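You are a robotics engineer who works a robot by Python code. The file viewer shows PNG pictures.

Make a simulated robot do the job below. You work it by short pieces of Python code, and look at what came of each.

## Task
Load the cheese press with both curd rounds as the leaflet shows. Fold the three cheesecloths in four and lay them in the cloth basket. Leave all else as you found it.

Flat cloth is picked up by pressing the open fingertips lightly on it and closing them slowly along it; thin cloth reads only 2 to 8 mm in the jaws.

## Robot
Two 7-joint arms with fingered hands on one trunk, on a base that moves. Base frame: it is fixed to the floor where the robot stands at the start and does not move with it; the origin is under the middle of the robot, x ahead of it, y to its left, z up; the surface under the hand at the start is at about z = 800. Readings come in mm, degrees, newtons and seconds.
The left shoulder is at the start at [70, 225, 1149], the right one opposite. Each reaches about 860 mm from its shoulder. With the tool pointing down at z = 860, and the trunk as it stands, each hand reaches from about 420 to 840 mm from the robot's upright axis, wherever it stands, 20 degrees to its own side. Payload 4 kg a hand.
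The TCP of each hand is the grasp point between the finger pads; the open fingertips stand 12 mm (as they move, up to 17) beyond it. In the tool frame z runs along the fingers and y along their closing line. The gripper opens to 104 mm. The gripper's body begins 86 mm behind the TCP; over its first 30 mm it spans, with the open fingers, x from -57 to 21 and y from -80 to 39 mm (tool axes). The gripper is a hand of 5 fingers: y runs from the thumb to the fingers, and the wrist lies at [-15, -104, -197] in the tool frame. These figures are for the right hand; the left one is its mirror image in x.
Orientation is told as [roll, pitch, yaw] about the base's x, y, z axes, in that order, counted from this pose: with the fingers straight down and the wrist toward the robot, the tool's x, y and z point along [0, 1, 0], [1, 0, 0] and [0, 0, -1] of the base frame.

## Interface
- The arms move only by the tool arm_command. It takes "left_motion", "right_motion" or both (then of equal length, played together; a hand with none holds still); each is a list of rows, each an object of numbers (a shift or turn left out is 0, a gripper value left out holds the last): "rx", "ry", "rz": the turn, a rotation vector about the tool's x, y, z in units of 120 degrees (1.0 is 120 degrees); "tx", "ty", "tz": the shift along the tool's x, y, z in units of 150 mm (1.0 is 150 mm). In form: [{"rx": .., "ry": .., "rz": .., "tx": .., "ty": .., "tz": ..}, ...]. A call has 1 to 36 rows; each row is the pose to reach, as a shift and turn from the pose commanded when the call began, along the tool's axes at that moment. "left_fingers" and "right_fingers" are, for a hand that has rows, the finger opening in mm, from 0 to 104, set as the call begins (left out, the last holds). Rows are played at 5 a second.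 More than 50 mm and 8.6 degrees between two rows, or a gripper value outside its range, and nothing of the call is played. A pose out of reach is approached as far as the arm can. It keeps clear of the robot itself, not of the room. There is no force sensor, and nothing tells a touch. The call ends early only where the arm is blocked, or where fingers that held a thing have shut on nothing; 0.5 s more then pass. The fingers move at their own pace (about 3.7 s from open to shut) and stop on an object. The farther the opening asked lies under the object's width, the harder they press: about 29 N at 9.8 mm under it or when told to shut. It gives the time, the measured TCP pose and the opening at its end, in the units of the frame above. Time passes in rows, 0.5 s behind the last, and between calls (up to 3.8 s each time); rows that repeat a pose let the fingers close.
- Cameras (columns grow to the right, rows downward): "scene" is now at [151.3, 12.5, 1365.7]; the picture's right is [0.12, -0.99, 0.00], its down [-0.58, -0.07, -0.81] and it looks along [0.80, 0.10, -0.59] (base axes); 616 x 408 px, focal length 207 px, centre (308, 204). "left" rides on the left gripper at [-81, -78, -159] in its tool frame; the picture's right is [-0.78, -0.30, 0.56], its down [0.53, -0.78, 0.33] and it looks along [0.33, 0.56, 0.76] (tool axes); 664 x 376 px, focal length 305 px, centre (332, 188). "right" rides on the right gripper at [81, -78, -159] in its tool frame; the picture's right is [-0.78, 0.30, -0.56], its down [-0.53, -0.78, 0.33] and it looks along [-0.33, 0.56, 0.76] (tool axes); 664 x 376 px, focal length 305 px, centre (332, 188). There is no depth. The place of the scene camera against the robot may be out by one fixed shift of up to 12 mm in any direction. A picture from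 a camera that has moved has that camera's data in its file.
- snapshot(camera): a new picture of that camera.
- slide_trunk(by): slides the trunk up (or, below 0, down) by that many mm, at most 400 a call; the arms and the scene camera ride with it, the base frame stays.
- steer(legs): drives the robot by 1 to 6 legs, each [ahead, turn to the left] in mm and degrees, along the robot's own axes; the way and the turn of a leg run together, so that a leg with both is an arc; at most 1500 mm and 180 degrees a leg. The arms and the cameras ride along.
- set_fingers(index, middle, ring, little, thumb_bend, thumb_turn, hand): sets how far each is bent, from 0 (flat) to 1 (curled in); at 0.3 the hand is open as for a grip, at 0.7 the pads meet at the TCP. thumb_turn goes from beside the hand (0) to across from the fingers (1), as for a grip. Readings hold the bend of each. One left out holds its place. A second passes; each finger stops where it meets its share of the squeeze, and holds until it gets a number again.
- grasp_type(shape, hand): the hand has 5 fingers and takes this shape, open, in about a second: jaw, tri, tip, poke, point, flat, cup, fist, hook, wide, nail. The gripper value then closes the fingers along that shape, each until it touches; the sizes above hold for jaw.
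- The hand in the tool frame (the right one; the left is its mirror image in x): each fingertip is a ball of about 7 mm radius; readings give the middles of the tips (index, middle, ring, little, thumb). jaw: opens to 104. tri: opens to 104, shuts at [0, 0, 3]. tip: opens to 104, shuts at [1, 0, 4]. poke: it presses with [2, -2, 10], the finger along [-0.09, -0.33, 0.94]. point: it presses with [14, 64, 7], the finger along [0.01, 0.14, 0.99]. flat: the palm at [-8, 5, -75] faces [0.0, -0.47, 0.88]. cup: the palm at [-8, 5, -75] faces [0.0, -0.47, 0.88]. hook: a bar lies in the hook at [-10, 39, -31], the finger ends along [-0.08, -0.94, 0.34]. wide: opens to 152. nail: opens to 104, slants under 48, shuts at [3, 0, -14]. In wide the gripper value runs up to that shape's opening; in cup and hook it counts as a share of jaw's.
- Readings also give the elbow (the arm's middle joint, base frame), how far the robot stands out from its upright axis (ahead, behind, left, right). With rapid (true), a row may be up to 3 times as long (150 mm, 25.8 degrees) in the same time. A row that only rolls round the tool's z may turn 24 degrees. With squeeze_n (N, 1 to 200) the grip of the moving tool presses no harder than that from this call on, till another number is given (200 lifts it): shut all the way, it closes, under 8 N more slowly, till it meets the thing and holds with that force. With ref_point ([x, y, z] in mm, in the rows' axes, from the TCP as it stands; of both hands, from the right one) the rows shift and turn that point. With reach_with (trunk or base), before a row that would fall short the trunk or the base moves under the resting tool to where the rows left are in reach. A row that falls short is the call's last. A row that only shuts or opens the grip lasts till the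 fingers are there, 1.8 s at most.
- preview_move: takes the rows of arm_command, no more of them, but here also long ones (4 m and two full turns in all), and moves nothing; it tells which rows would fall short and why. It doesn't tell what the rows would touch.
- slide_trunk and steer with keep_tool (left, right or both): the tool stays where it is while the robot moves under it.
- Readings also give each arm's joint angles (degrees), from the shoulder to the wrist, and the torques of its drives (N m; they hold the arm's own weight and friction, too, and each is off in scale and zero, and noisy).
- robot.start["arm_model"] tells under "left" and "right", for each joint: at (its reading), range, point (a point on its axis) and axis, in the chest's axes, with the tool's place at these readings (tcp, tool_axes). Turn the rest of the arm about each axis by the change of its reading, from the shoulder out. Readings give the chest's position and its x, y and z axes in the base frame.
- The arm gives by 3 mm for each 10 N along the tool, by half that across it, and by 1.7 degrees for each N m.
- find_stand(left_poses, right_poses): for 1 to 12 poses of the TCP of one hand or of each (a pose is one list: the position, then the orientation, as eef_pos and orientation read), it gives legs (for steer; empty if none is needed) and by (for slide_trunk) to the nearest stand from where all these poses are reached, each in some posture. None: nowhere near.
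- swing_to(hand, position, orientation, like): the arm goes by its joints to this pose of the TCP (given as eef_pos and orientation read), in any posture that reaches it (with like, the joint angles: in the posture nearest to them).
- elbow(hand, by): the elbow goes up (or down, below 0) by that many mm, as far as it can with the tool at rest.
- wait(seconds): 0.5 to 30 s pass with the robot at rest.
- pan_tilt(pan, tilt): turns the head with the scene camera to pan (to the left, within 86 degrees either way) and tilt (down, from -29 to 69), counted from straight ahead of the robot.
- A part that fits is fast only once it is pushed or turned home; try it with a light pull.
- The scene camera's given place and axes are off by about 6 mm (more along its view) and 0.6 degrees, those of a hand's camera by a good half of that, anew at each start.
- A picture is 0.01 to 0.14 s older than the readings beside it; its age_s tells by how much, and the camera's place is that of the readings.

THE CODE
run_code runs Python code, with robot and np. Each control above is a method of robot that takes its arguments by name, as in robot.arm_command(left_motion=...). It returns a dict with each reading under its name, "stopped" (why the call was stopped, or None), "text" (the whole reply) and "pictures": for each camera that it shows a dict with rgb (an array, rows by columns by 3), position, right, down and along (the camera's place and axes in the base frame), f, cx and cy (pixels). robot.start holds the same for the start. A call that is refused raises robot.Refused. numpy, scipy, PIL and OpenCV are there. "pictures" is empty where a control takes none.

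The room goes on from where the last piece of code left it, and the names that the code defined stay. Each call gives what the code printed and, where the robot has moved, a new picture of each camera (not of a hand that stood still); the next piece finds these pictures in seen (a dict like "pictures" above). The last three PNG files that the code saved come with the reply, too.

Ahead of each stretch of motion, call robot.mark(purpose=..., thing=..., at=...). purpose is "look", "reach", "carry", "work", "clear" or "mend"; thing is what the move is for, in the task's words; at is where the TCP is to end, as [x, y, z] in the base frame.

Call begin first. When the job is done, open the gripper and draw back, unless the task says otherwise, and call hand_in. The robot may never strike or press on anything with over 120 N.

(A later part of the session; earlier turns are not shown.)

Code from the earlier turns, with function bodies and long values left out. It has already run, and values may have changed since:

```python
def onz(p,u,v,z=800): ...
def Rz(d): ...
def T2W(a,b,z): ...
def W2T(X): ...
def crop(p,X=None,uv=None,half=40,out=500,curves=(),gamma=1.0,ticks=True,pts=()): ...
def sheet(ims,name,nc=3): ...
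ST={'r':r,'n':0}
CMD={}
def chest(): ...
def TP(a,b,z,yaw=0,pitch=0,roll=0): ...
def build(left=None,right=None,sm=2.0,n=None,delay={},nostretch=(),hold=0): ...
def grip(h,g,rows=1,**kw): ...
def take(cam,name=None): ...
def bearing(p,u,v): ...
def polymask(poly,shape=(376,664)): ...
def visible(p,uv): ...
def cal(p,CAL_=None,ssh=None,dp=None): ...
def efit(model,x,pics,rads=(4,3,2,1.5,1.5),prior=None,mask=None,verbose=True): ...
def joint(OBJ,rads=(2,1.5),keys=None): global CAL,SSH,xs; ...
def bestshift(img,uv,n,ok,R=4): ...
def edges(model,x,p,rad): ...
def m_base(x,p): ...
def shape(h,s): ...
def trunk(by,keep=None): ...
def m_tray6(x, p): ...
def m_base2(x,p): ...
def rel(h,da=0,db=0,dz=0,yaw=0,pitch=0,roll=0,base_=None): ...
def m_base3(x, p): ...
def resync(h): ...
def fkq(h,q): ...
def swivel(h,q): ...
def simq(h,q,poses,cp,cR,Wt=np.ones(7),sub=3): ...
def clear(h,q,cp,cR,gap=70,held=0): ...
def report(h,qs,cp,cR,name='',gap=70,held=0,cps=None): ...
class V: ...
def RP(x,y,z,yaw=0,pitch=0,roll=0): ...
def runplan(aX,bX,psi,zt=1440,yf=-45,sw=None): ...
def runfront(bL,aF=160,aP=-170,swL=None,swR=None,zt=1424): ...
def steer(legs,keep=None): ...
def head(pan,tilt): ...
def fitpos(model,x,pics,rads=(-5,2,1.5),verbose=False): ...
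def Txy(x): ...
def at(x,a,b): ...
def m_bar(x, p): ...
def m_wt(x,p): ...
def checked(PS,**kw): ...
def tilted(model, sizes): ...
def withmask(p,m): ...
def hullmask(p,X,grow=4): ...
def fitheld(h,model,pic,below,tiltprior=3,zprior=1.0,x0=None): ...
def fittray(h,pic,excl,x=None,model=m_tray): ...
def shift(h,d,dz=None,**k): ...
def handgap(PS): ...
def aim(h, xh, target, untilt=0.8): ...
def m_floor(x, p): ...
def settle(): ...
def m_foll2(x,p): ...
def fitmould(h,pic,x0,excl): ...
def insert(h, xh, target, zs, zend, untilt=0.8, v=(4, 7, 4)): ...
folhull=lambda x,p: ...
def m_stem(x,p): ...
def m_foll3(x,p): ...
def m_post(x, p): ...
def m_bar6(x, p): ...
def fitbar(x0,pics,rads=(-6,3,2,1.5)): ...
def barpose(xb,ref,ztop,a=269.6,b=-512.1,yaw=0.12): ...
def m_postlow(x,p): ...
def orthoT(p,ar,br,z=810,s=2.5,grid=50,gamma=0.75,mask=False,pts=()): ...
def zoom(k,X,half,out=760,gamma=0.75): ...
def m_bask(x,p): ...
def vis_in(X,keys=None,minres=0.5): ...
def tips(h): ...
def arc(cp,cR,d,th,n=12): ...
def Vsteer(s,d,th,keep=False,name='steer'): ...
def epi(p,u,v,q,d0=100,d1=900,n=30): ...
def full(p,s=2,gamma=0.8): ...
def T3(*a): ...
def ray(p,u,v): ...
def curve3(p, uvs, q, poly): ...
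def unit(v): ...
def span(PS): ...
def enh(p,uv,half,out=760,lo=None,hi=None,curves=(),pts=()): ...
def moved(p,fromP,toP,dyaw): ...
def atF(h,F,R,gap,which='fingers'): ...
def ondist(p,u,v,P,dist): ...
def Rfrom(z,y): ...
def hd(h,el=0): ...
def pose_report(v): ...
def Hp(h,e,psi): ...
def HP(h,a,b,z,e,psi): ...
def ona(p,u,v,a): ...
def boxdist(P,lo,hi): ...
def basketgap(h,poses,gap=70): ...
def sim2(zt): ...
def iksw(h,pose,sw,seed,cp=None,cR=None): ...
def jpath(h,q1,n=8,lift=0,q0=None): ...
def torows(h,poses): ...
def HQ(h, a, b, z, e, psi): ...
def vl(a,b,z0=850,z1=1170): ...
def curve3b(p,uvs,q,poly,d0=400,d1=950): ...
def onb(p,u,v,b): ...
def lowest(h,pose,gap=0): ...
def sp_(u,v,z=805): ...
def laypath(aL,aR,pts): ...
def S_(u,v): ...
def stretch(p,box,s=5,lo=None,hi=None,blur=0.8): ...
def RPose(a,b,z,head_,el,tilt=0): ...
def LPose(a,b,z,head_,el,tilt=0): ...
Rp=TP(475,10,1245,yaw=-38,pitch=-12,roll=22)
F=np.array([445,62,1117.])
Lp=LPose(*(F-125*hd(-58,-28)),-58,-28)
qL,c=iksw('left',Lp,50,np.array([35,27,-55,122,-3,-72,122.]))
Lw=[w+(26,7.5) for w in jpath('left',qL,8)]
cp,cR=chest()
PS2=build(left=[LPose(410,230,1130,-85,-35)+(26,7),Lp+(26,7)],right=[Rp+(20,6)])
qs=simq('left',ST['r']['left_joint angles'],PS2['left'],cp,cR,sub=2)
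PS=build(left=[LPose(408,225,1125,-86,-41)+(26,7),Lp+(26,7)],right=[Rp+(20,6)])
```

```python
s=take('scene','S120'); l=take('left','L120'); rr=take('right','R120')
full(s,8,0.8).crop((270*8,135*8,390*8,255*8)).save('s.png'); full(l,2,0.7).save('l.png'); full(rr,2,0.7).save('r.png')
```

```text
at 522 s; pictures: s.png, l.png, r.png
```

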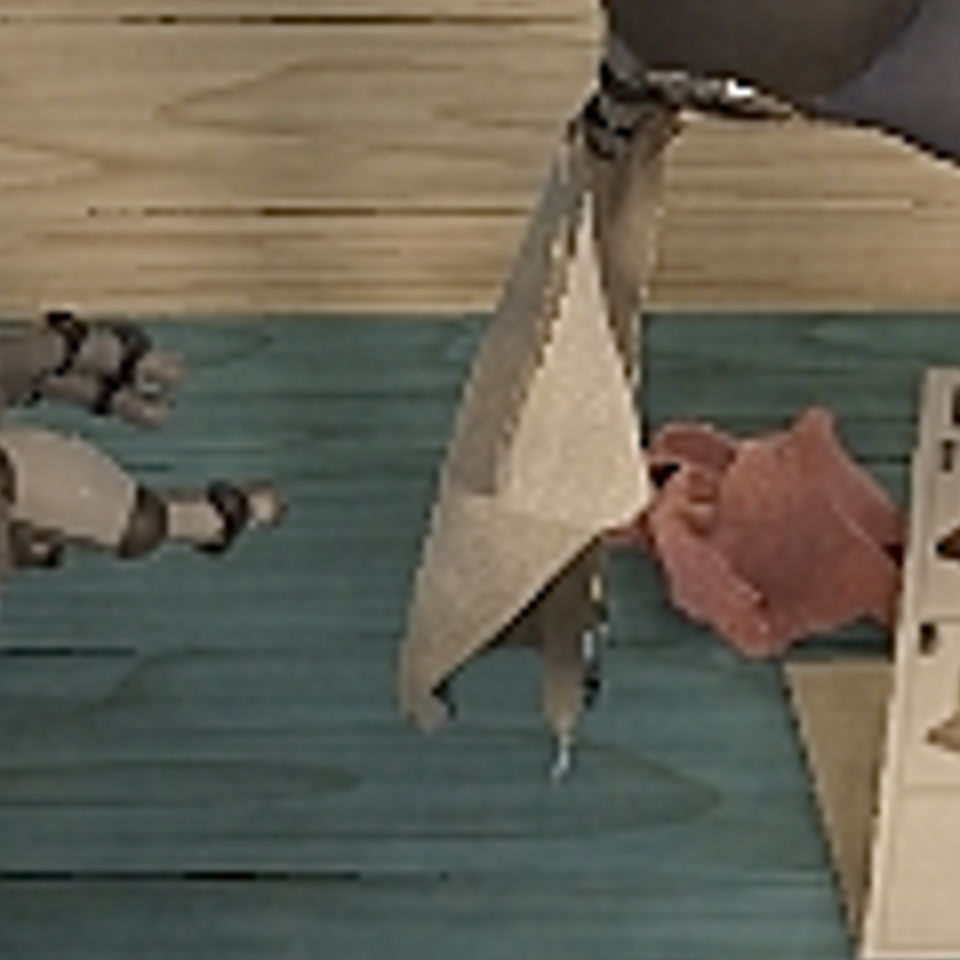

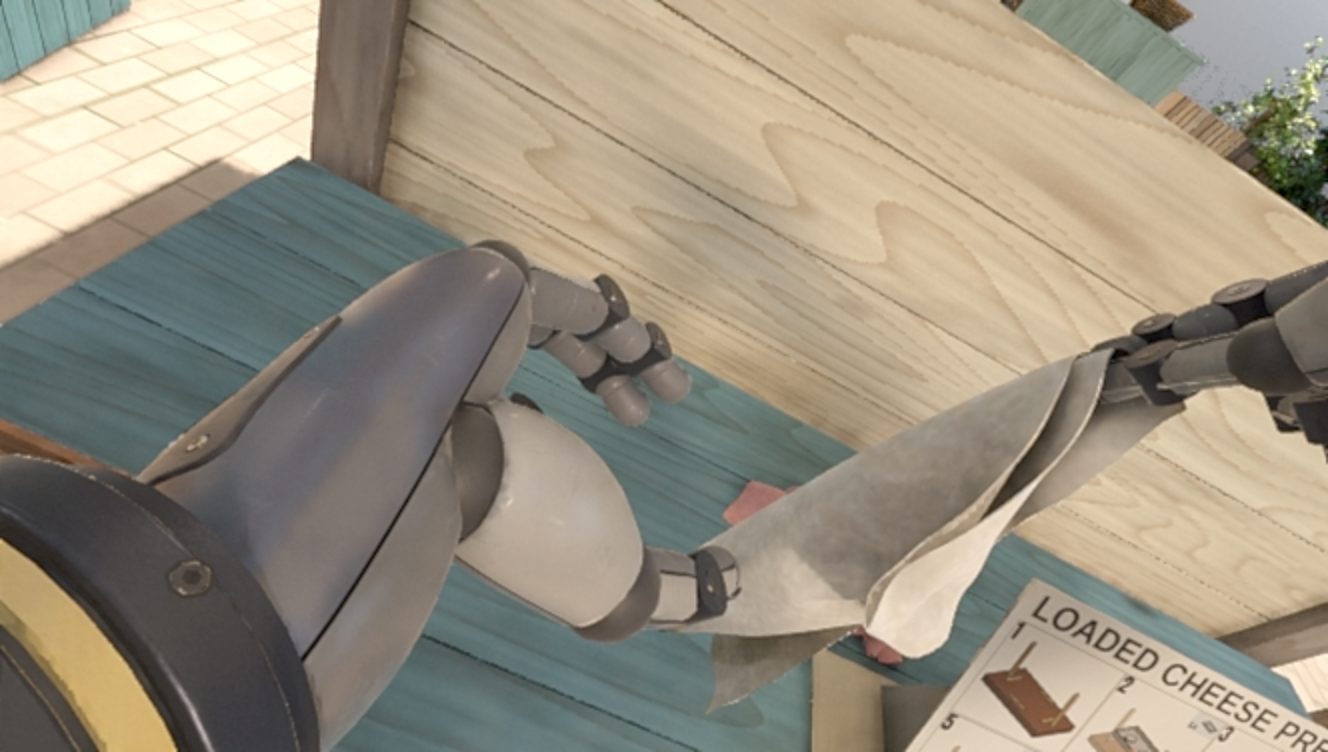

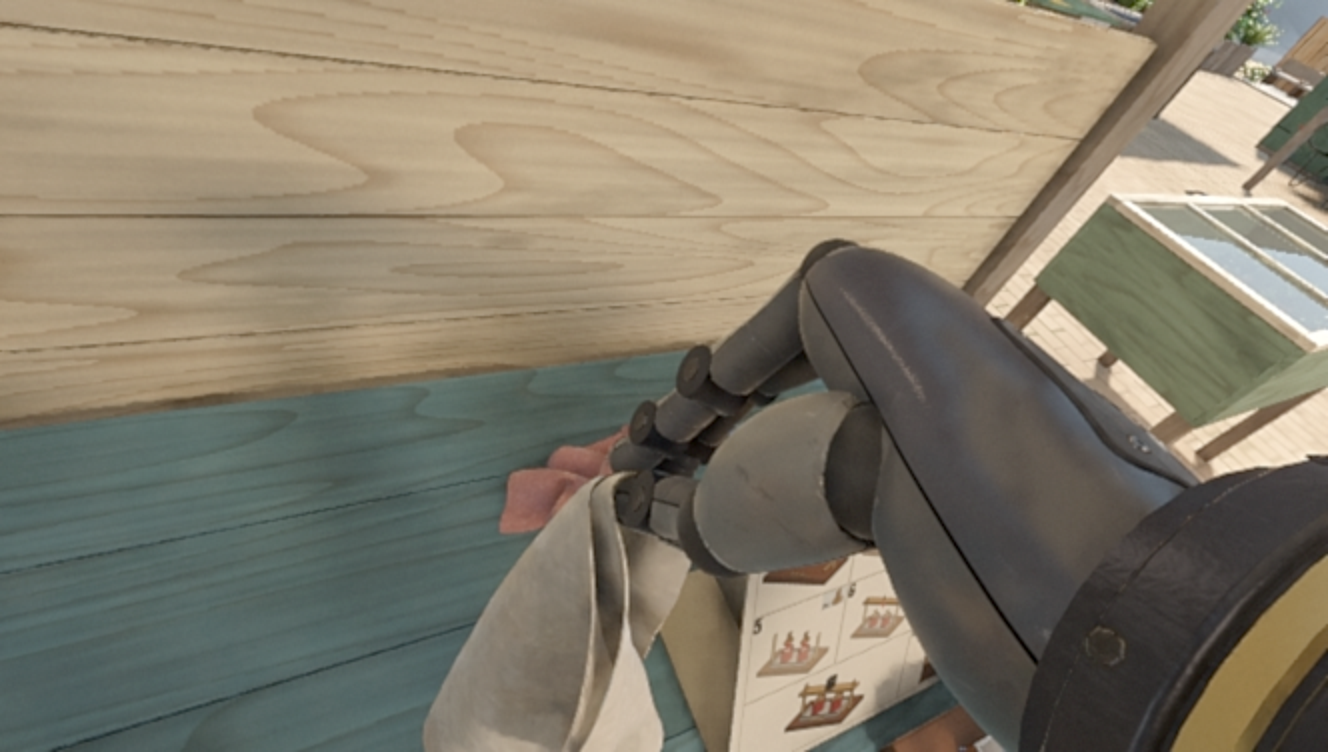

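```python
uvs=[(332.1,197.1),(333.5,190),(337,180),(351,196),(344,203),(337,209),(326,196.5)]
cur=[epi(s,u,v,l,520,720) for u,v in uvs]
crop(l,uv=(450,280),half=65,out=950,curves=cur,gamma=0.8).save('a1.png')
crop(l,uv=(450,280),half=65,out=950,gamma=0.9).save('a2.png')
print(W2T(l['position']).round())
```

```text
[ 262.  202. 1320.]
at 522 s; pictures: a1.png, a2.png
```

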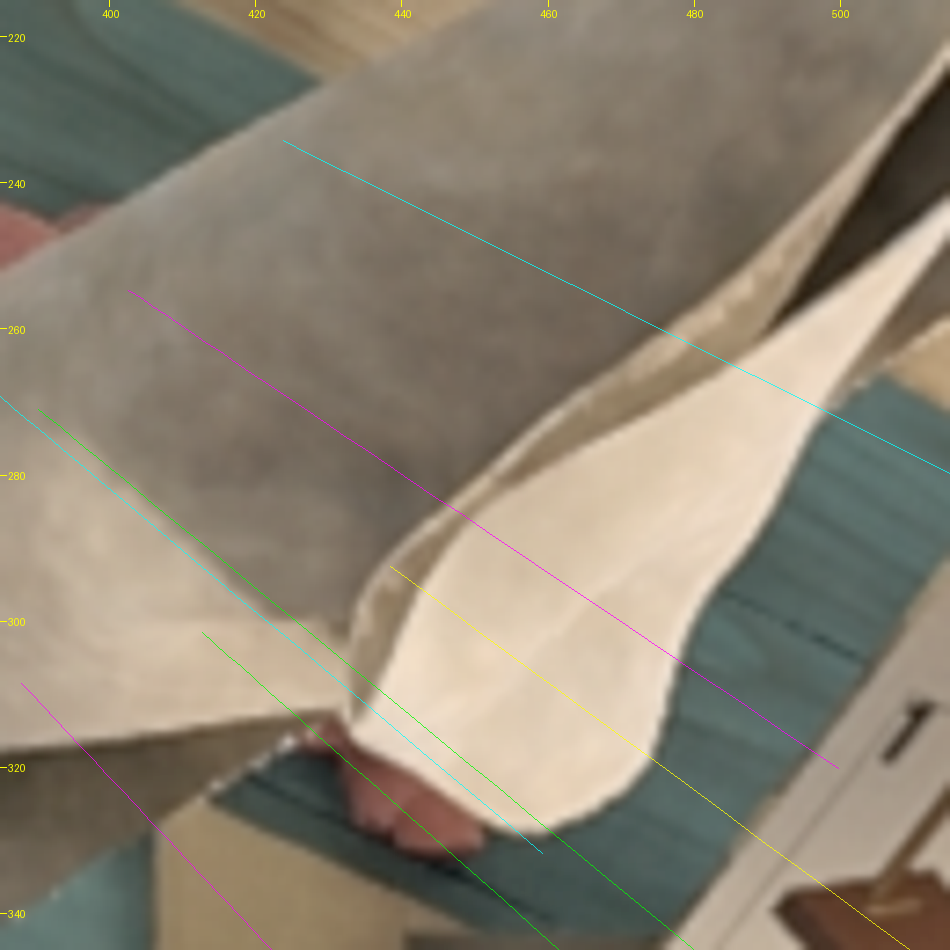

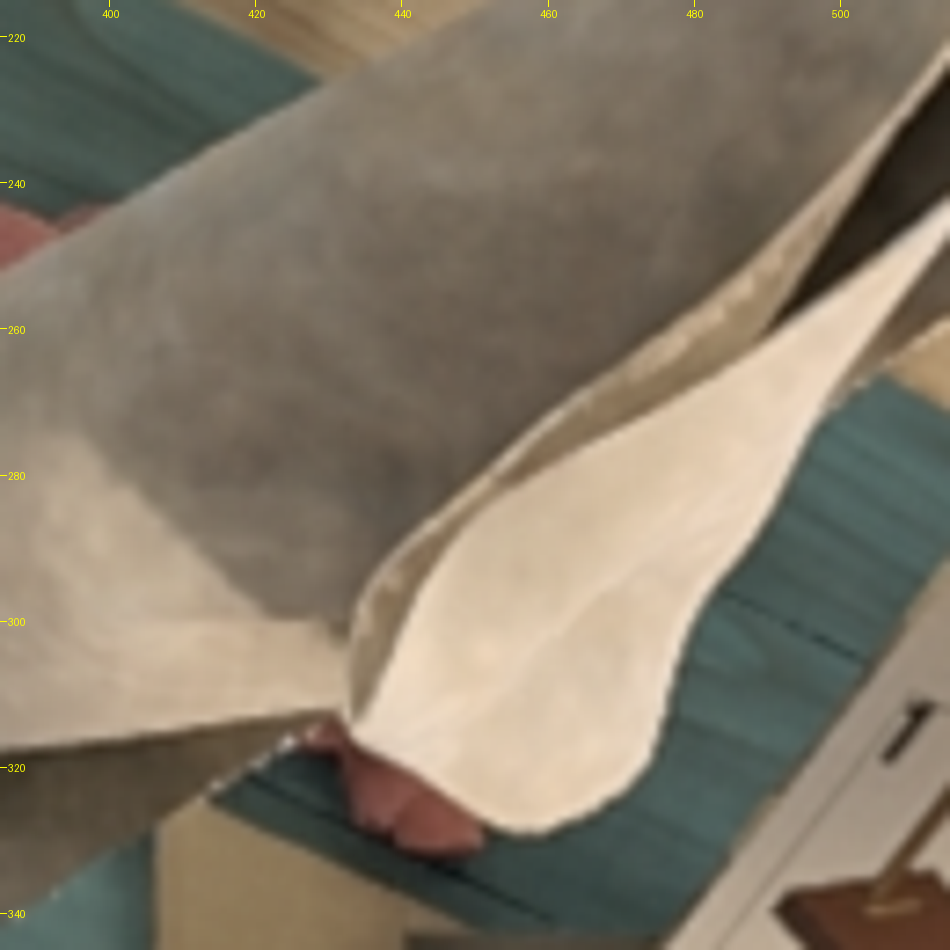

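```python
print('apex',T3((s,332.1,198),(l,433,314)),T3((s,332.6,199),(l,433,314)))
print('top1',T3((s,333.5,190),(l,447,284)),T3((s,337,180),(l,480,263)))
print('turn',T3((s,351,196),(l,474,318)))
print('fold',T3((s,345,201),(l,455,329)),T3((s,340,200),(l,445,324)))
print('left layer',T3((s,326,196.5),(l,410,290)),T3((s,337,209),(l,395,317)))
stretch(s,(318,160,358,215),16,90,220,0.3).save('a1.png')
```

```text
apex (array([ 390.99,   53.44, 1141.24]), np.float64(1.1)) (array([ 392.26,   51.33, 1137.48]), np.float64(0.1))
top1 (array([ 413.8 ,   48.13, 1151.94]), np.float64(0.2)) (array([ 422.8 ,   40.2 , 1180.92]), np.float64(0.3))
turn (array([ 418.13,   -6.57, 1122.49]), np.float64(0.2))
fold (array([ 401.79,   12.73, 1118.36]), np.float64(0.1)) (array([ 398.16,   28.72, 1125.41]), np.float64(0.8))
left layer (array([ 408.5 ,   68.5 , 1130.99]), np.float64(0.1)) (array([ 434.62,   25.51, 1043.56]), np.float64(0.2))
at 522 s; pictures: a1.png
```

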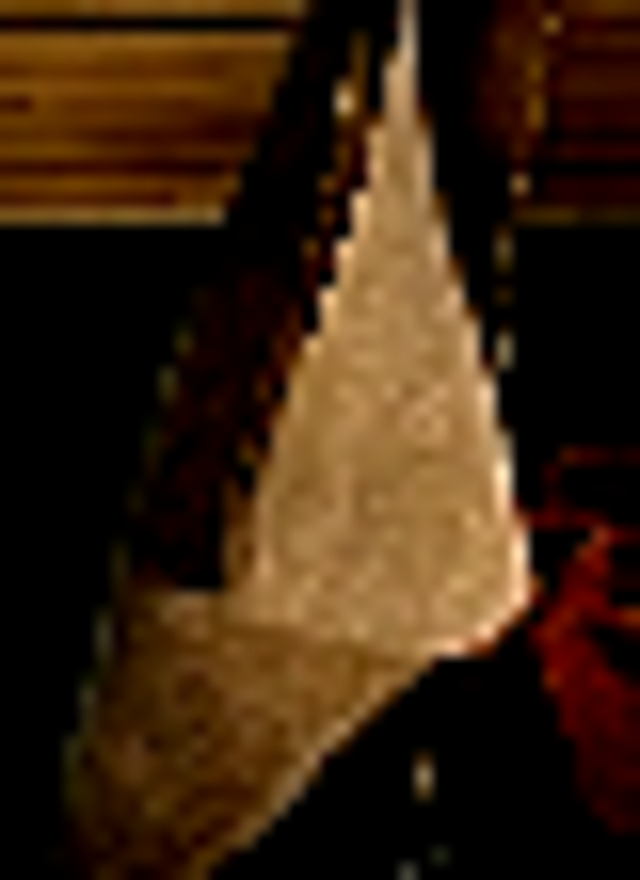

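```python
zt=unit(np.array([0.28,-0.88,-0.38])); Rg=Rfrom(zt,[0.82,0.40,-0.38])
F=np.array([404.5,33.5,1144.]); Pg=(T2W(*(F-3*zt)),Rg); Pp=(T2W(*(F-62*zt)),Rg)
PS=build(left=[Pp+(20,6),Pg+(14,6)],sm=1.5)
print(len(PS['left']),handgap(PS))
r_=checked(PS,lf=40)
```

```text
10 54.767788170314816
left(10)     arm leaf 429 post 525 | hand leaf 235 post 399 wall 506 | marg 15 J4 | L 315-394 | sw 43..52 end 43 [ 39  17 -55 111  12 -67 131]
t 524.9 chest [-168.8, 90.6, 1371.1] hd 12.13
left T [ 403.7   35.9 1144.8] oriT [-65.7  22.1  27.6] err [ 0.  -0.2 -0.3] gap 38.9 q [ 39  18 -56 111  12 -67 132] elbT [ 139  432 1130]
at 525 s; pictures: scene, left
```

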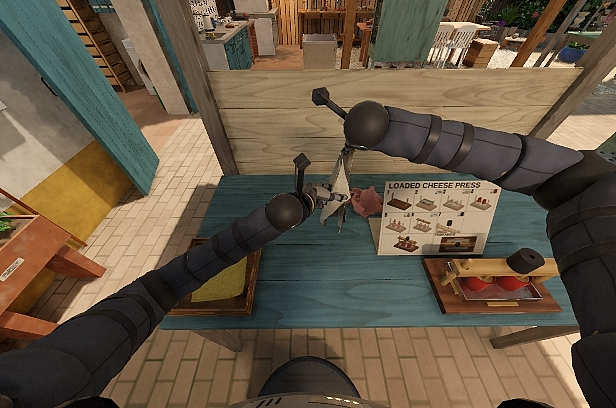

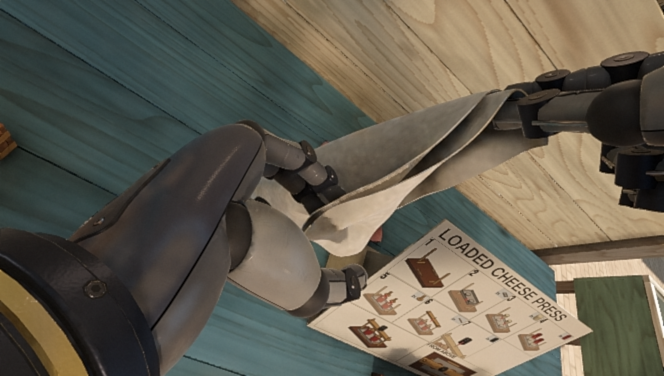

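```python
s=take('scene','S121'); l=take('left','L121'); rr=take('right','R121')
a_=crop(s,X=CMD['left'][0],half=30,out=640,gamma=0.7,pts=[T2W(*F)]); b_=crop(l,X=CMD['left'][0],half=110,out=640,gamma=0.7,pts=[T2W(*F)]); c_=crop(rr,uv=(270,310),half=70,out=640,gamma=0.7,pts=[T2W(*F)])
sheet([a_,b_,c_],'a1.png',3)
```

```text
at 525 s; pictures: a1.png
```

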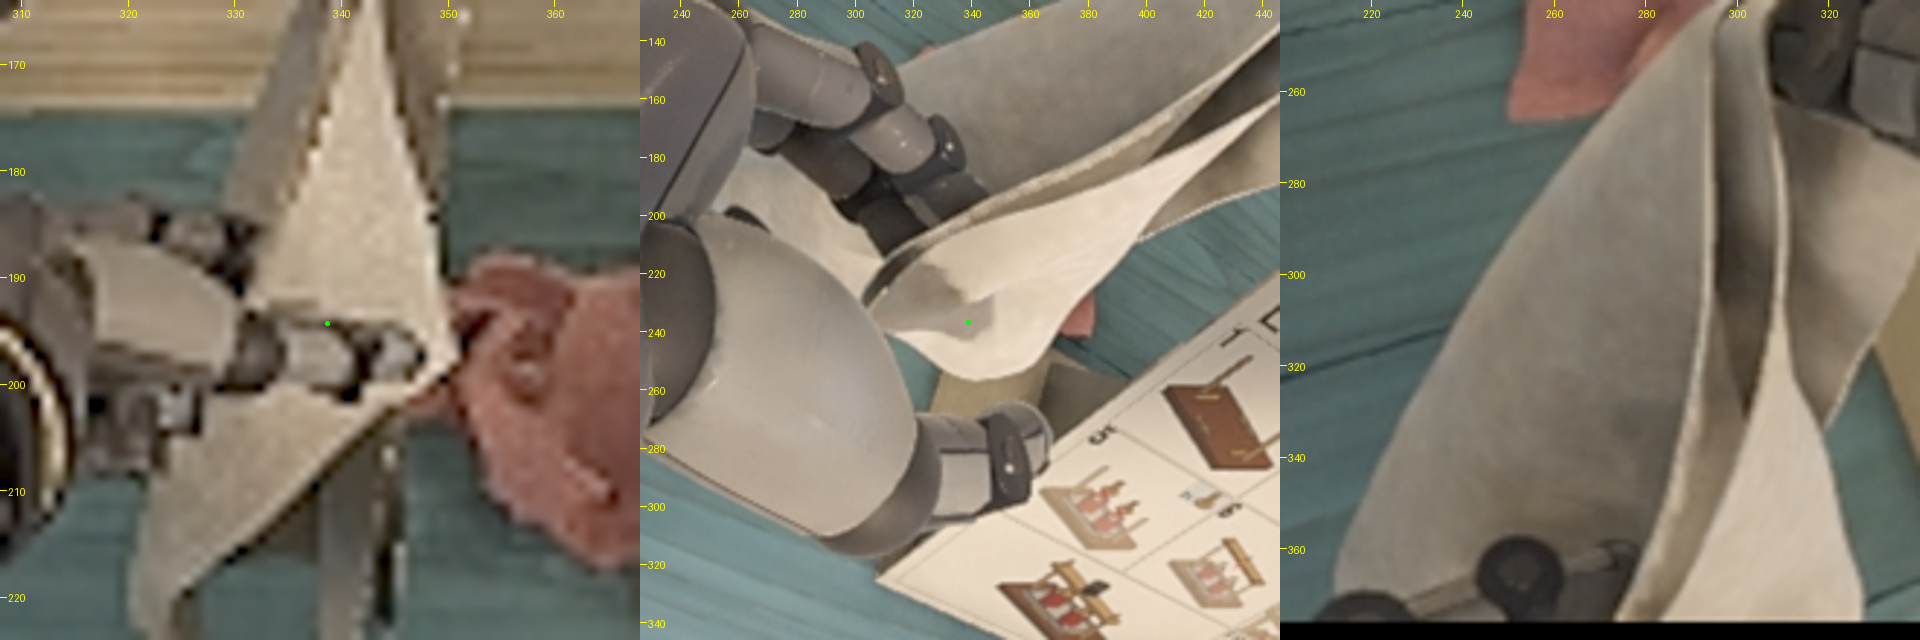

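```python
r_=grip('left',0,rows=8,squeeze_n=15); print(np.array(r_['left_fingertips']))
```

```text
t 528.8 chest [-168.9, 90.4, 1371.1] hd 12.13
left T [ 403.6   35.9 1145.1] oriT [-65.7  22.   27.6] err [-0.1 -0.2 -0. ] gap 0.0 q [ 39  18 -56 111  12 -67 132] elbT [ 139  432 1131]
[[ -9.9   6.2   4.9]
 [  7.9   1.2   5.3]
 [ 25.4  -4.9 -65.5]
 [ 36.9  -5.1 -70. ]
 [ -1.3  -9.    3.2]]
at 529 s; pictures: scene, left
```

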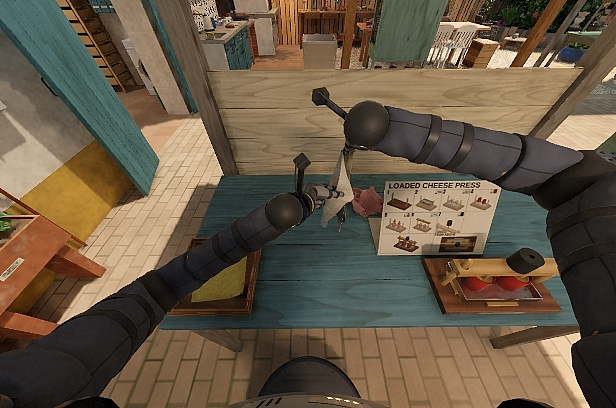

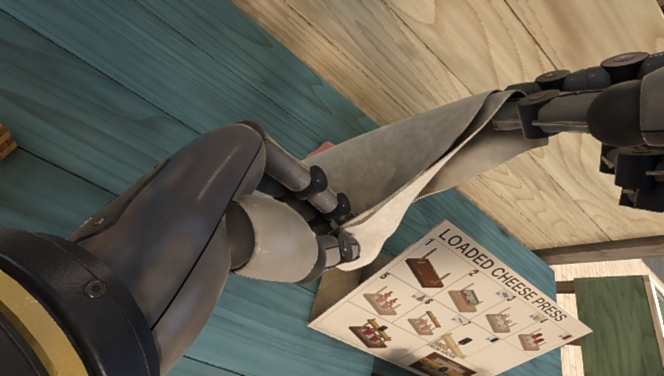

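```python
Lw=[TP(405,115,1185,yaw=5,pitch=0,roll=-48)+(18,6),TP(420,180,1225,yaw=-12,pitch=-20,roll=-28)+(18,6)]
Rw=[TP(452,15,1240,yaw=-10,pitch=-16,roll=25)+(7,6),TP(420,40,1225,yaw=12,pitch=-20,roll=28)+(7,6)]
PS=build(left=Lw,right=Rw)
print(len(PS['left']),span(PS),handgap(PS))
cp,cR=chest()
for h,v in PS.items():
    qs=simq(h,ST['r'][h+'_joint angles'],v,cp,cR,sub=2); report(h,qs,cp,cR,h)
```

```text
14 [124. 120. 116. 114. 114. 114. 115. 116. 117. 121. 126. 132. 138. 140.] 43.24391106447375
left         arm leaf 432 post 530 | hand leaf 237 post 402 wall 476 | marg 26 J4 | L 364-392 | sw 44..73 end 73 [ 65  48 -65 118  44 -48  68]
right        arm leaf 341 post 307 | hand leaf 215 post 381 wall 438 | marg 21 J6 | L 364-406 | sw 83..86 end 86 [ 81  54 -84 117  47 -37  74]
at 529 s; pictures: none, as the robot has not moved
```

```python
robot.mark(purpose='work',thing='white cheesecloth, folded in half: spread it between both hands',at=[float(x) for x in T2W(420,180,1225)])
r_=checked(PS); print(np.array(r_['left_fingertips'])[[0,1,4]],np.array(r_['right_fingertips'])[[0,1,4]])
```

```text
left(14)     arm leaf 432 post 530 | hand leaf 237 post 402 wall 476 | marg 26 J4 | L 364-392 | sw 44..73 end 73 [ 65  48 -65 118  44 -48  68]
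right(14)    arm leaf 341 post 307 | hand leaf 215 post 381 wall 438 | marg 21 J6 | L 364-406 | sw 83..86 end 86 [ 81  54 -84 117  47 -37  74]
t 532.3 chest [-168.9, 90.5, 1371.9] hd 12.13
left T [ 419.6  179.5 1224.8] oriT [-28.  -20.1 -12.2] err [-0.4 -0.5 -0.2] gap 0.0 q [ 64  48 -64 118  44 -48  67] elbT [ 144  582 1279]
right T [ 419.3   39.7 1225.1] oriT [ 28.3 -20.   12. ] err [-0.7 -0.3  0.1] gap 0.0 q [ 82  55 -85 117  46 -37  74] elbT [ 125 -360 1343]
[[-9.9  6.2  4.9]
 [ 7.9  1.2  5.3]
 [-3.6 -8.4  4.5]] [[ 6.7  1.3  3.5]
 [-7.3  0.2  4.2]
 [ 0.7 -9.5  4.1]]
at 532 s; pictures: scene, right, left
```

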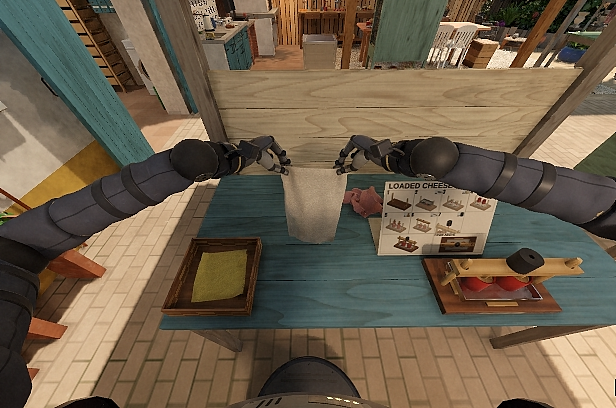

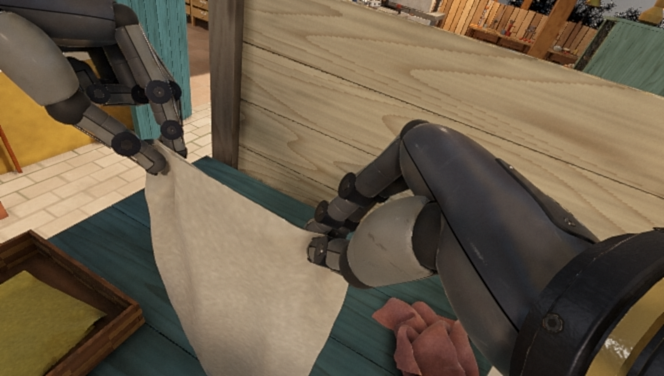

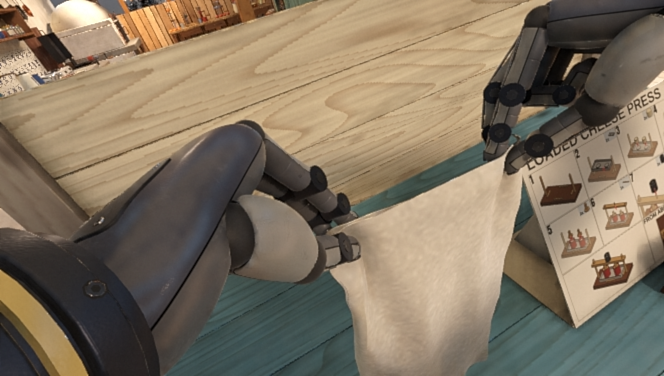

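```python
s=take('scene','S122'); l=take('left','L122'); rr=take('right','R122')
full(s,9,0.8).crop((255*9,145*9,365*9,260*9)).save('s.png'); full(l,2,0.7).save('l.png'); full(rr,2,0.7).save('r.png')
```

```text
at 534 s; pictures: s.png, l.png, r.png
```

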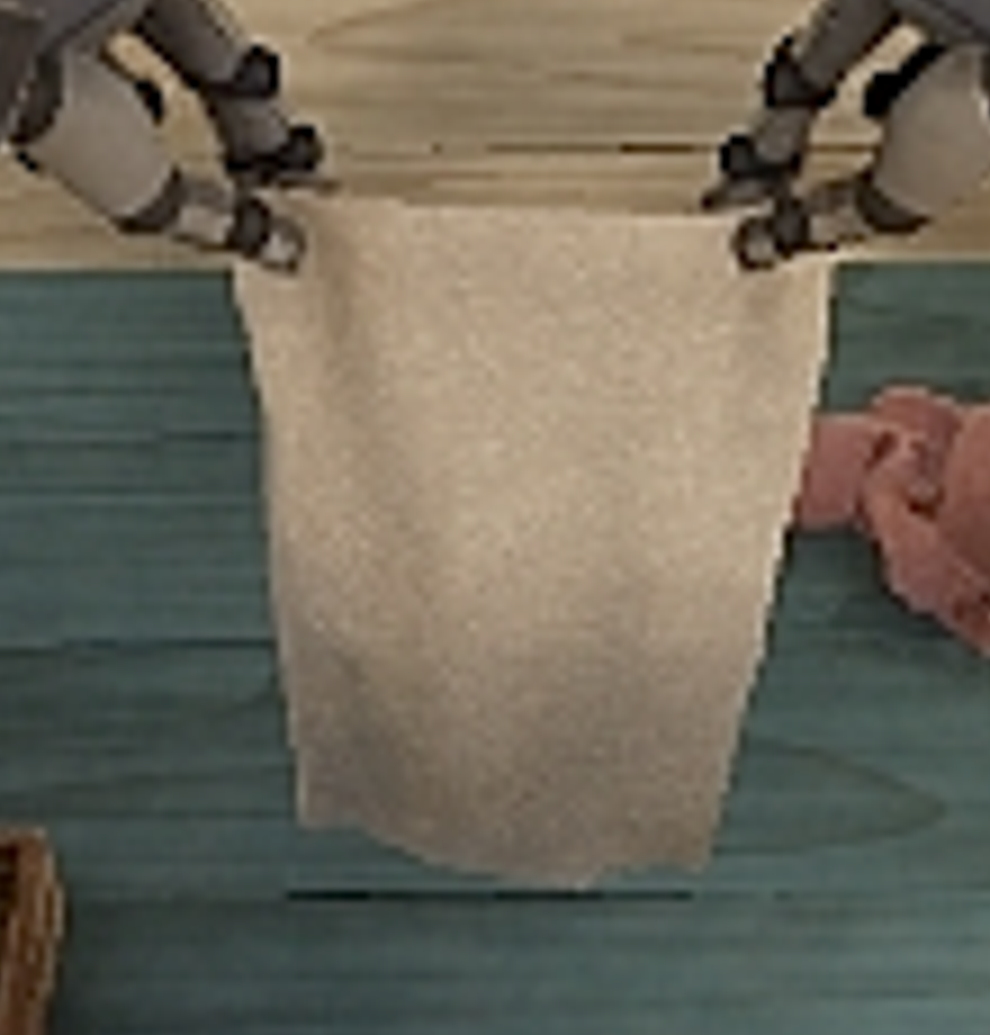

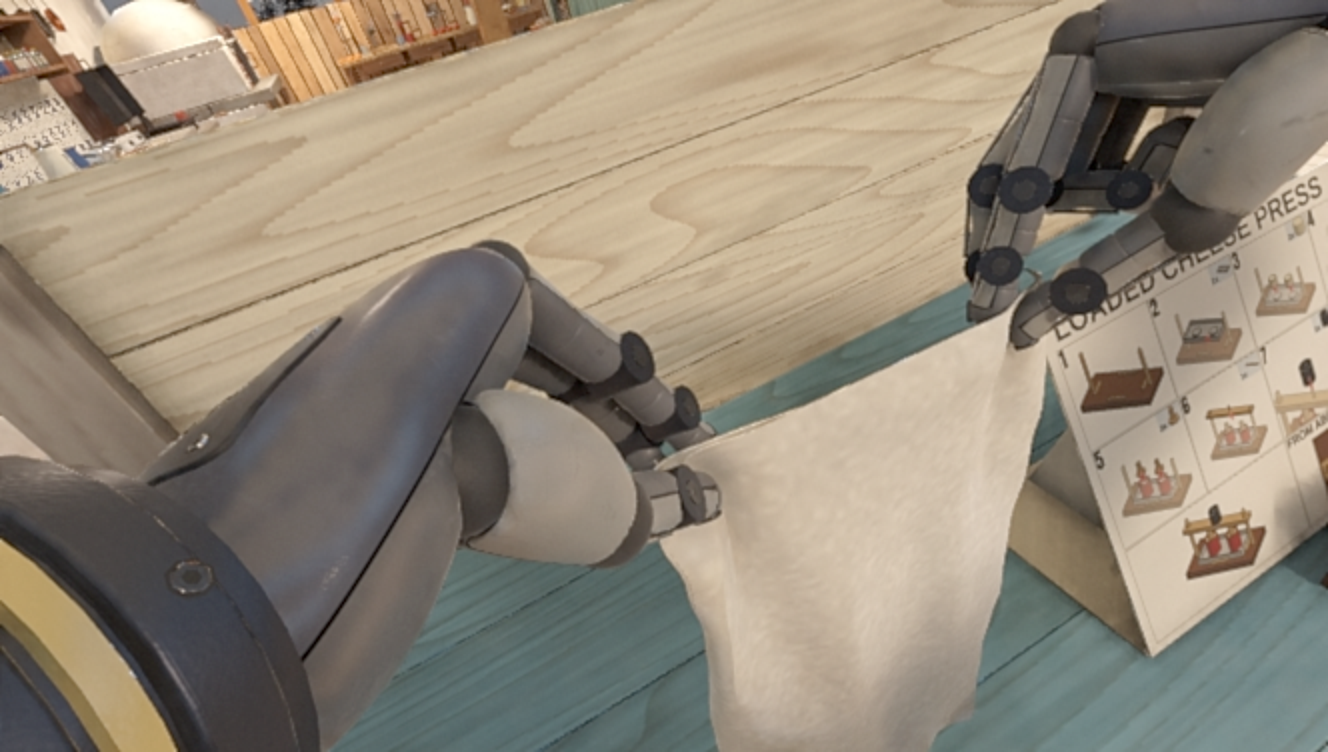

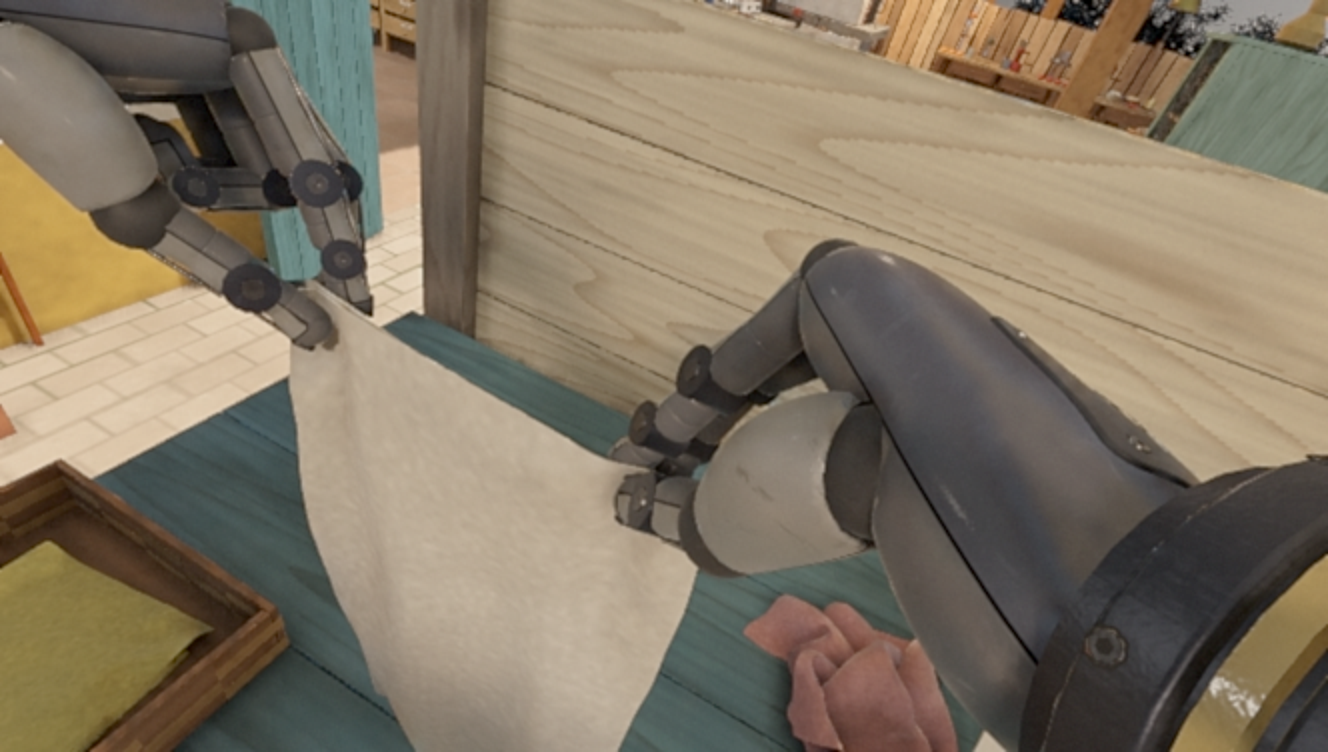

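```python
print([W2T(onz(s,u,v,895)).round() for u,v in [(288.3,236.7),(303,241),(320,243.5),(333.5,241.5)]],T3((s,333.5,241.5),(l,486,358)),T3((s,288.3,236.7),(rr,189,347)))
BC=451
def pair(a,z,pitch,roll=25,yaw=12,bc=None,sp=140):
    bc=BC if bc is None else bc
    return TP(a,bc+sp/2,z,yaw=-yaw,pitch=pitch,roll=-roll),TP(a,bc-sp/2,z,yaw=yaw,pitch=pitch,roll=roll)
keys=[pair(475,1215,-25),pair(470,1160,-25),pair(360,1135,-20),pair(222,990,0,22),pair(330,930,10,18),pair(388,848,18,14)]
print([round(handgap({'left':[k[0]],'right':[k[1]]})) for k in keys],[ (basketgap('left',[k[0]],0),basketgap('right',[k[1]],0)) for k in keys[-2:]])
for legs,tz in [([(60,35)],1371),([(60,35)],1300),([(0,60),(170,0),(0,-40)],1330)]:
    print('----',legs,tz)
    for i,h in enumerate(('left','right')):
        v=V(h)
        for d,th in legs: v.steer(d,th)
        v.go([keys[0][i]],h+' over')
        if tz!=1371: v.trunk(tz,keep=True)
        v.go([k[i] for k in keys[1:4]],h+' lay'); pose_report(v); v.go([k[i] for k in keys[4:]],h+' fold')
```

```text
[array([426., 197., 895.]), array([407., 141., 895.]), array([396.,  77., 895.]), array([404.,  27., 895.])] (array([411.14,  24.99, 882.77]), np.float64(0.0)) (array([434.31, 196.05, 878.44]), np.float64(2.5))
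[93, 93, 92, 78, 41, 6] [(np.float64(59.4), np.float64(64.1)), (np.float64(6.0), np.float64(10.7))]
---- [(60, 35)] 1371
steer        arm leaf 562 post 701 | hand leaf 370 post 573 wall 476 | marg 26 J4 | L 364-364 | sw 72 [ 64  48 -64 118  44 -48  67] axis [-88. 143.] tcp [ 343.  511. 1225.]
left over (7) arm leaf 808 post 855 | hand leaf 677 post 859 wall 425 | marg 28 J4 | L 374-566 | sw 63..75 end 63 [ 71  23 -61  63 109 -48 -24]
left lay (11) arm leaf 822 post 855 | hand leaf 667 post 841 wall 426 | marg 44 J4 | L 444-566 | sw 63..84 end 84 [ 52  53 -76 100  92 -41  -7]
      elbow [-159.  673. 1245.] wrist [ 138.  629. 1167.]
left fold (8) arm leaf 701 post 794 | hand leaf 625 post 799 wall 499 | marg -3 J4 | L 452-639 | sw -110..84 end -110 [ 60 -10 -75  -1  95 -54 -43]
steer        arm leaf 260 post 292 | hand leaf 244 post 380 wall 433 | marg 26 J4 | L 367-367 | sw 86 [ 82  55 -85 117  46 -37  74] axis [-88. 143.] tcp [ 423.  396. 1225.]
right over (7) arm leaf 241 post 381 | hand leaf 441 post 617 wall 425 | marg 21 J4 | L 345-364 | sw 81..86 end 81 [ 75  44 -81 121  15 -79 105]
right lay (11) arm leaf 222 post 369 | hand leaf 472 post 605 wall 426 | marg 14 J4 | L 310-350 | sw 62..81 end 62 [ 48  22 -94 122   4 -97 126]
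      elbow [ 345.   42. 1159.] wrist [ 138.  273. 1167.]
right fold (8) arm leaf 214 post 352 | hand leaf 447 post 601 wall 493 | marg 20 J6 | L 351-516 | sw 63..79 end 79 [ 51  26 -89  80  36 -56  99]
---- [(60, 35)] 1300
steer        arm leaf 562 post 701 | hand leaf 370 post 573 wall 476 | marg 26 J4 | L 364-364 | sw 72 [ 64  48 -64 118  44 -48  67] axis [-88. 143.] tcp [ 343.  511. 1225.]
left over (7) arm leaf 808 post 855 | hand leaf 677 post 859 wall 425 | marg 28 J4 | L 374-566 | sw 63..75 end 63 [ 71  23 -61  63 109 -48 -24]
trunk        arm leaf 830 post 828 | hand leaf 677 post 901 wall 425 | marg 45 J2 | L 564-566 | sw 63..63 end 63 [ 79  23 -61  64 109 -51 -18]
left lay (11) arm leaf 822 post 828 | hand leaf 667 post 841 wall 426 | marg 37 J4 | L 415-564 | sw 63..84 end 84 [ 60  57 -75 106  94 -47   0]
      elbow [-165.  684. 1205.] wrist [ 138.  629. 1167.]
left fold (8) arm leaf 718 post 828 | hand leaf 627 post 803 wall 493 | marg 32 J2 | L 424-613 | sw 78..83 end 78 [ 64  10 -83  41  89 -57 -15]
steer        arm leaf 260 post 292 | hand leaf 244 post 380 wall 433 | marg 26 J4 | L 367-367 | sw 86 [ 82  55 -85 117  46 -37  74] axis [-88. 143.] tcp [ 423.  396. 1225.]
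right over (7) arm leaf 241 post 381 | hand leaf 441 post 617 wall 425 | marg 21 J4 | L 345-364 | sw 81..86 end 81 [ 75  44 -81 121  15 -79 105]
trunk        arm leaf 213 post 371 | hand leaf 485 post 637 wall 425 | marg 22 J4 | L 346-349 | sw 80..81 end 80 [ 82  44 -76 122  26 -83 100]
right lay (11) arm leaf 195 post 359 | hand leaf 472 post 605 wall 426 | marg 8 J6 | L 288-346 | sw 66..81 end 66 [  56   20  -91  129   14 -106  127]
      elbow [ 367.   68. 1124.] wrist [ 138.  273. 1167.]
right fold (8) arm leaf 183 post 335 | hand leaf 447 post 601 wall 493 | marg 11 J6 | L 314-476 | sw 67..78 end 78 [ 56  30 -86  91  40 -66  99]
---- [(0, 60), (170, 0), (0, -40)] 1330
steer        arm leaf 562 post 701 | hand leaf 370 post 573 wall 476 | marg 26 J4 | L 364-364 | sw 72 [ 64  48 -64 118  44 -48  67] axis [-145.  126.] tcp [  91.  641. 1225.]
steer        arm leaf 943 post 884 | hand leaf 902 post 968 wall 740 | marg 26 J4 | L 364-364 | sw 72 [ 64  48 -64 118  44 -48  67] axis [-58. 272.] tcp [ 177.  788. 1225.]
steer        arm leaf 803 post 934 | hand leaf 686 post 882 wall 454 | marg 26 J4 | L 364-364 | sw 72 [ 64  48 -64 118  44 -48  67] axis [-58. 272.] tcp [ 454.  516. 1225.]
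left over (5) arm leaf 805 post 934 | hand leaf 677 post 884 wall 425 | marg 27 J4 | L 369-425 | sw 73..77 end 77 [ 70  49 -71 104  79 -30  24]
trunk        arm leaf 830 post 919 | hand leaf 677 post 901 wall 425 | marg 39 J4 | L 423-425 | sw 76..77 end 76 [ 74  49 -70 105  82 -34  25]
left lay (11) arm leaf 822 post 919 | hand leaf 667 post 841 wall 426 | marg 10 J4 | L 288-422 | sw 77..93 end 93 [ 47  72 -81 134  50 -34  45]
      elbow [ -85.  828. 1251.] wrist [ 138.  629. 1167.]
left fold (8) arm leaf 718 post 894 | hand leaf 627 post 803 wall 493 | marg 12 J4 | L 297-512 | sw 82..92 end 82 [ 56  32 -87  81  67 -49  26]
steer        arm leaf 283 post 294 | hand leaf 244 post 380 wall 462 | marg 26 J4 | L 367-367 | sw 86 [ 82  55 -85 117  46 -37  74] axis [-145.  126.] tcp [ 212.  571. 1225.]
steer        arm leaf 358 post 512 | hand leaf 631 post 767 wall 558 | marg 26 J4 | L 367-367 | sw 86 [ 82  55 -85 117  46 -37  74] axis [-58. 272.] tcp [ 298.  717. 1225.]
steer        arm leaf 280 post 380 | hand leaf 433 post 627 wall 380 | marg 26 J4 | L 367-367 | sw 86 [ 82  55 -85 117  46 -37  74] axis [-58. 272.] tcp [ 501.  384. 1225.]
right over (5) arm leaf 258 post 372 | hand leaf 436 post 626 wall 384 | marg 13 J4 | L 303-359 | sw 81..86 end 81 [ 73  47 -81 131  16 -72 101]
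trunk        arm leaf 241 post 368 | hand leaf 485 post 637 wall 425 | marg 12 J4 | L 300-303 | sw 81..81 end 81 [ 79  47 -78 131  24 -75  99]
right lay (11) arm leaf 215 post 347 | hand leaf 472 post 605 wall 426 | marg -1 J4 | L 231-299 | sw 60..81 end 60 [  48   26 -101  140    0 -101  119]
      elbow [ 336.   38. 1122.] wrist [ 138.  273. 1167.]
right fold (8) arm leaf 210 post 330 | hand leaf 447 post 601 wall 493 | marg 5 J4 | L 262-450 | sw 62..81 end 81 [ 55  31 -95  98  36 -60  95]
at 534 s; pictures: none, as the robot has not moved
```

```python
def pair(a,z,pitch,roll=20,yl=-3,yr=32,bc=None,sp=140,da=0):
    bc=BC if bc is None else bc
    return TP(a+da,bc+sp/2,z,yaw=yl,pitch=pitch,roll=-roll),TP(a-da,bc-sp/2,z,yaw=yr,pitch=pitch,roll=roll)
BC=447
keys=[pair(470,1212,-25,22),pair(468,1165,-25,22),pair(362,1138,-20,20),pair(222,992,0,16),pair(330,930,8,12),pair(385,846,14,8)]
print([round(handgap({'left':[k[0]],'right':[k[1]]})) for k in keys],[ (basketgap('left',[k[0]],0),basketgap('right',[k[1]],0)) for k in keys[-2:]],basketgap('left',[keys[-1][0]],26),basketgap('right',[keys[-1][1]],26))
for legs,tz in [([(60,35)],1371),([(60,35)],1320),([(90,38)],1371),([(90,38)],1320)]:
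    print('----',legs,tz)
    for i,h in enumerate(('left','right')):
        v=V(h)
        for d,th in legs: v.steer(d,th)
        v.go([keys[0][i]],h+' over')
        if tz!=1371: v.trunk(tz)
        v.go([k[i] for k in keys[1:4]],h+' lay'); v.go([k[i] for k in keys[4:]],h+' fold')
```

```text
[87, 87, 86, 59, 23, -6] [(np.float64(62.9), np.float64(67.2)), (np.float64(11.5), np.float64(12.6))] 8.8 7.1
---- [(60, 35)] 1371
steer        arm leaf 562 post 701 | hand leaf 370 post 573 wall 476 | marg 26 J4 | L 364-364 | sw 72 [ 64  48 -64 118  44 -48  67] axis [-88. 143.] tcp [ 343.  511. 1225.]
left over (6) arm leaf 803 post 855 | hand leaf 678 post 857 wall 435 | marg 28 J4 | L 375-525 | sw 71..75 end 71 [ 73  29 -70  77  93 -35   0]
left lay (11) arm leaf 796 post 855 | hand leaf 670 post 826 wall 435 | marg 35 J4 | L 406-526 | sw 71..88 end 88 [ 56  56 -83 109  68 -36  21]
left fold (8) arm leaf 695 post 852 | hand leaf 604 post 776 wall 503 | marg 31 J2 | L 415-613 | sw 79..87 end 79 [ 57   9 -86  41  79 -43  -4]
steer        arm leaf 260 post 292 | hand leaf 244 post 380 wall 433 | marg 26 J4 | L 367-367 | sw 86 [ 82  55 -85 117  46 -37  74] axis [-88. 143.] tcp [ 423.  396. 1225.]
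right over (5) arm leaf 243 post 375 | hand leaf 439 post 609 wall 417 | marg 23 J4 | L 353-365 | sw 84..86 end 84 [ 76  53 -81 120  23 -55  90]
right lay (11) arm leaf 210 post 357 | hand leaf 427 post 583 wall 418 | marg 13 J4 | L 302-354 | sw 68..84 end 68 [ 52  27 -95 124  10 -85 107]
right fold (8) arm leaf 214 post 361 | hand leaf 448 post 594 wall 487 | marg 21 J4 | L 344-517 | sw 70..85 end 85 [ 55  26 -95  80  38 -51  80]
---- [(60, 35)] 1320
steer        arm leaf 562 post 701 | hand leaf 370 post 573 wall 476 | marg 26 J4 | L 364-364 | sw 72 [ 64  48 -64 118  44 -48  67] axis [-88. 143.] tcp [ 343.  511. 1225.]
left over (6) arm leaf 803 post 855 | hand leaf 678 post 857 wall 435 | marg 28 J4 | L 375-525 | sw 71..75 end 71 [ 73  29 -70  77  93 -35   0]
trunk        arm leaf 789 post 835 | hand leaf 668 post 871 wall 435 | marg 51 J2 | L 525-525 | sw 71..71 end 71 [ 73  29 -70  77  93 -35   0]
left lay (10) arm leaf 792 post 835 | hand leaf 668 post 826 wall 444 | marg 30 J4 | L 384-517 | sw 72..87 end 87 [ 62  58 -83 114  71 -41  23]
left fold (8) arm leaf 695 post 835 | hand leaf 604 post 776 wall 503 | marg 32 J4 | L 393-588 | sw 82..87 end 82 [ 62  15 -88  54  76 -47   5]
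steer        arm leaf 260 post 292 | hand leaf 244 post 380 wall 433 | marg 26 J4 | L 367-367 | sw 86 [ 82  55 -85 117  46 -37  74] axis [-88. 143.] tcp [ 423.  396. 1225.]
right over (5) arm leaf 243 post 375 | hand leaf 439 post 609 wall 417 | marg 23 J4 | L 353-365 | sw 84..86 end 84 [ 76  53 -81 120  23 -55  90]
trunk        arm leaf 200 post 337 | hand leaf 414 post 584 wall 417 | marg 23 J4 | L 353-353 | sw 84..84 end 84 [ 76  53 -81 120  23 -55  90]
right lay (10) arm leaf 197 post 338 | hand leaf 419 post 583 wall 426 | marg 9 J4 | L 286-346 | sw 72..84 end 72 [ 60  26 -94 129  19 -90 109]
right fold (8) arm leaf 194 post 355 | hand leaf 448 post 594 wall 487 | marg 16 J4 | L 317-487 | sw 73..85 end 85 [ 60  29 -95  88  41 -57  81]
---- [(90, 38)] 1371
steer        arm leaf 562 post 701 | hand leaf 370 post 573 wall 475 | marg 26 J4 | L 364-364 | sw 72 [ 64  48 -64 118  44 -48  67] axis [-61. 153.] tcp [ 351.  543. 1225.]
left over (6) arm leaf 804 post 853 | hand leaf 678 post 879 wall 435 | marg 28 J4 | L 373-508 | sw 72..75 end 72 [ 73  29 -71  82  90 -34   5]
left lay (11) arm leaf 796 post 853 | hand leaf 670 post 826 wall 435 | marg 32 J4 | L 392-509 | sw 72..88 end 88 [ 56  55 -85 112  65 -37  23]
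left fold (8) arm leaf 695 post 853 | hand leaf 604 post 776 wall 503 | marg 33 J2 | L 401-598 | sw 80..87 end 80 [ 57  10 -89  49  75 -42   2]
steer        arm leaf 253 post 291 | hand leaf 244 post 380 wall 418 | marg 26 J4 | L 367-367 | sw 86 [ 82  55 -85 117  46 -37  74] axis [-61. 153.] tcp [ 436.  433. 1225.]
right over (5) arm leaf 233 post 389 | hand leaf 440 post 609 wall 417 | marg 15 J4 | L 313-361 | sw 85..86 end 85 [ 74  59 -81 129  21 -59  94]
right lay (11) arm leaf 202 post 375 | hand leaf 427 post 583 wall 418 | marg 6 J4 | L 270-316 | sw 65..85 end 65 [ 49  28 -96 128   6 -90 111]
right fold (8) arm leaf 201 post 380 | hand leaf 448 post 594 wall 487 | marg 16 J4 | L 321-487 | sw 67..85 end 85 [ 53  31 -96  88  32 -55  87]
---- [(90, 38)] 1320
steer        arm leaf 562 post 701 | hand leaf 370 post 573 wall 475 | marg 26 J4 | L 364-364 | sw 72 [ 64  48 -64 118  44 -48  67] axis [-61. 153.] tcp [ 351.  543. 1225.]
left over (6) arm leaf 804 post 853 | hand leaf 678 post 879 wall 435 | marg 28 J4 | L 373-508 | sw 72..75 end 72 [ 73  29 -71  82  90 -34   5]
trunk        arm leaf 789 post 833 | hand leaf 668 post 871 wall 435 | marg 51 J2 | L 508-508 | sw 72..72 end 72 [ 73  29 -71  82  90 -34   5]
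left lay (10) arm leaf 792 post 833 | hand leaf 668 post 826 wall 444 | marg 27 J4 | L 369-500 | sw 73..87 end 87 [ 62  58 -84 117  69 -41  25]
left fold (8) arm leaf 695 post 833 | hand leaf 604 post 776 wall 503 | marg 29 J4 | L 378-573 | sw 82..87 end 82 [ 62  15 -90  60  73 -47  10]
steer        arm leaf 253 post 291 | hand leaf 244 post 380 wall 418 | marg 26 J4 | L 367-367 | sw 86 [ 82  55 -85 117  46 -37  74] axis [-61. 153.] tcp [ 436.  433. 1225.]
right over (5) arm leaf 233 post 389 | hand leaf 440 post 609 wall 417 | marg 15 J4 | L 313-361 | sw 85..86 end 85 [ 74  59 -81 129  21 -59  94]
trunk        arm leaf 188 post 352 | hand leaf 414 post 584 wall 417 | marg 15 J4 | L 313-313 | sw 85..85 end 85 [ 74  59 -81 129  21 -59  94]
right lay (10) arm leaf 187 post 354 | hand leaf 419 post 583 wall 426 | marg 2 J4 | L 252-307 | sw 70..85 end 70 [ 57  26 -95 134  15 -97 113]
right fold (8) arm leaf 182 post 372 | hand leaf 448 post 594 wall 487 | marg 10 J4 | L 292-456 | sw 71..85 end 85 [ 58  34 -95  97  36 -60  87]
at 534 s; pictures: none, as the robot has not moved
```

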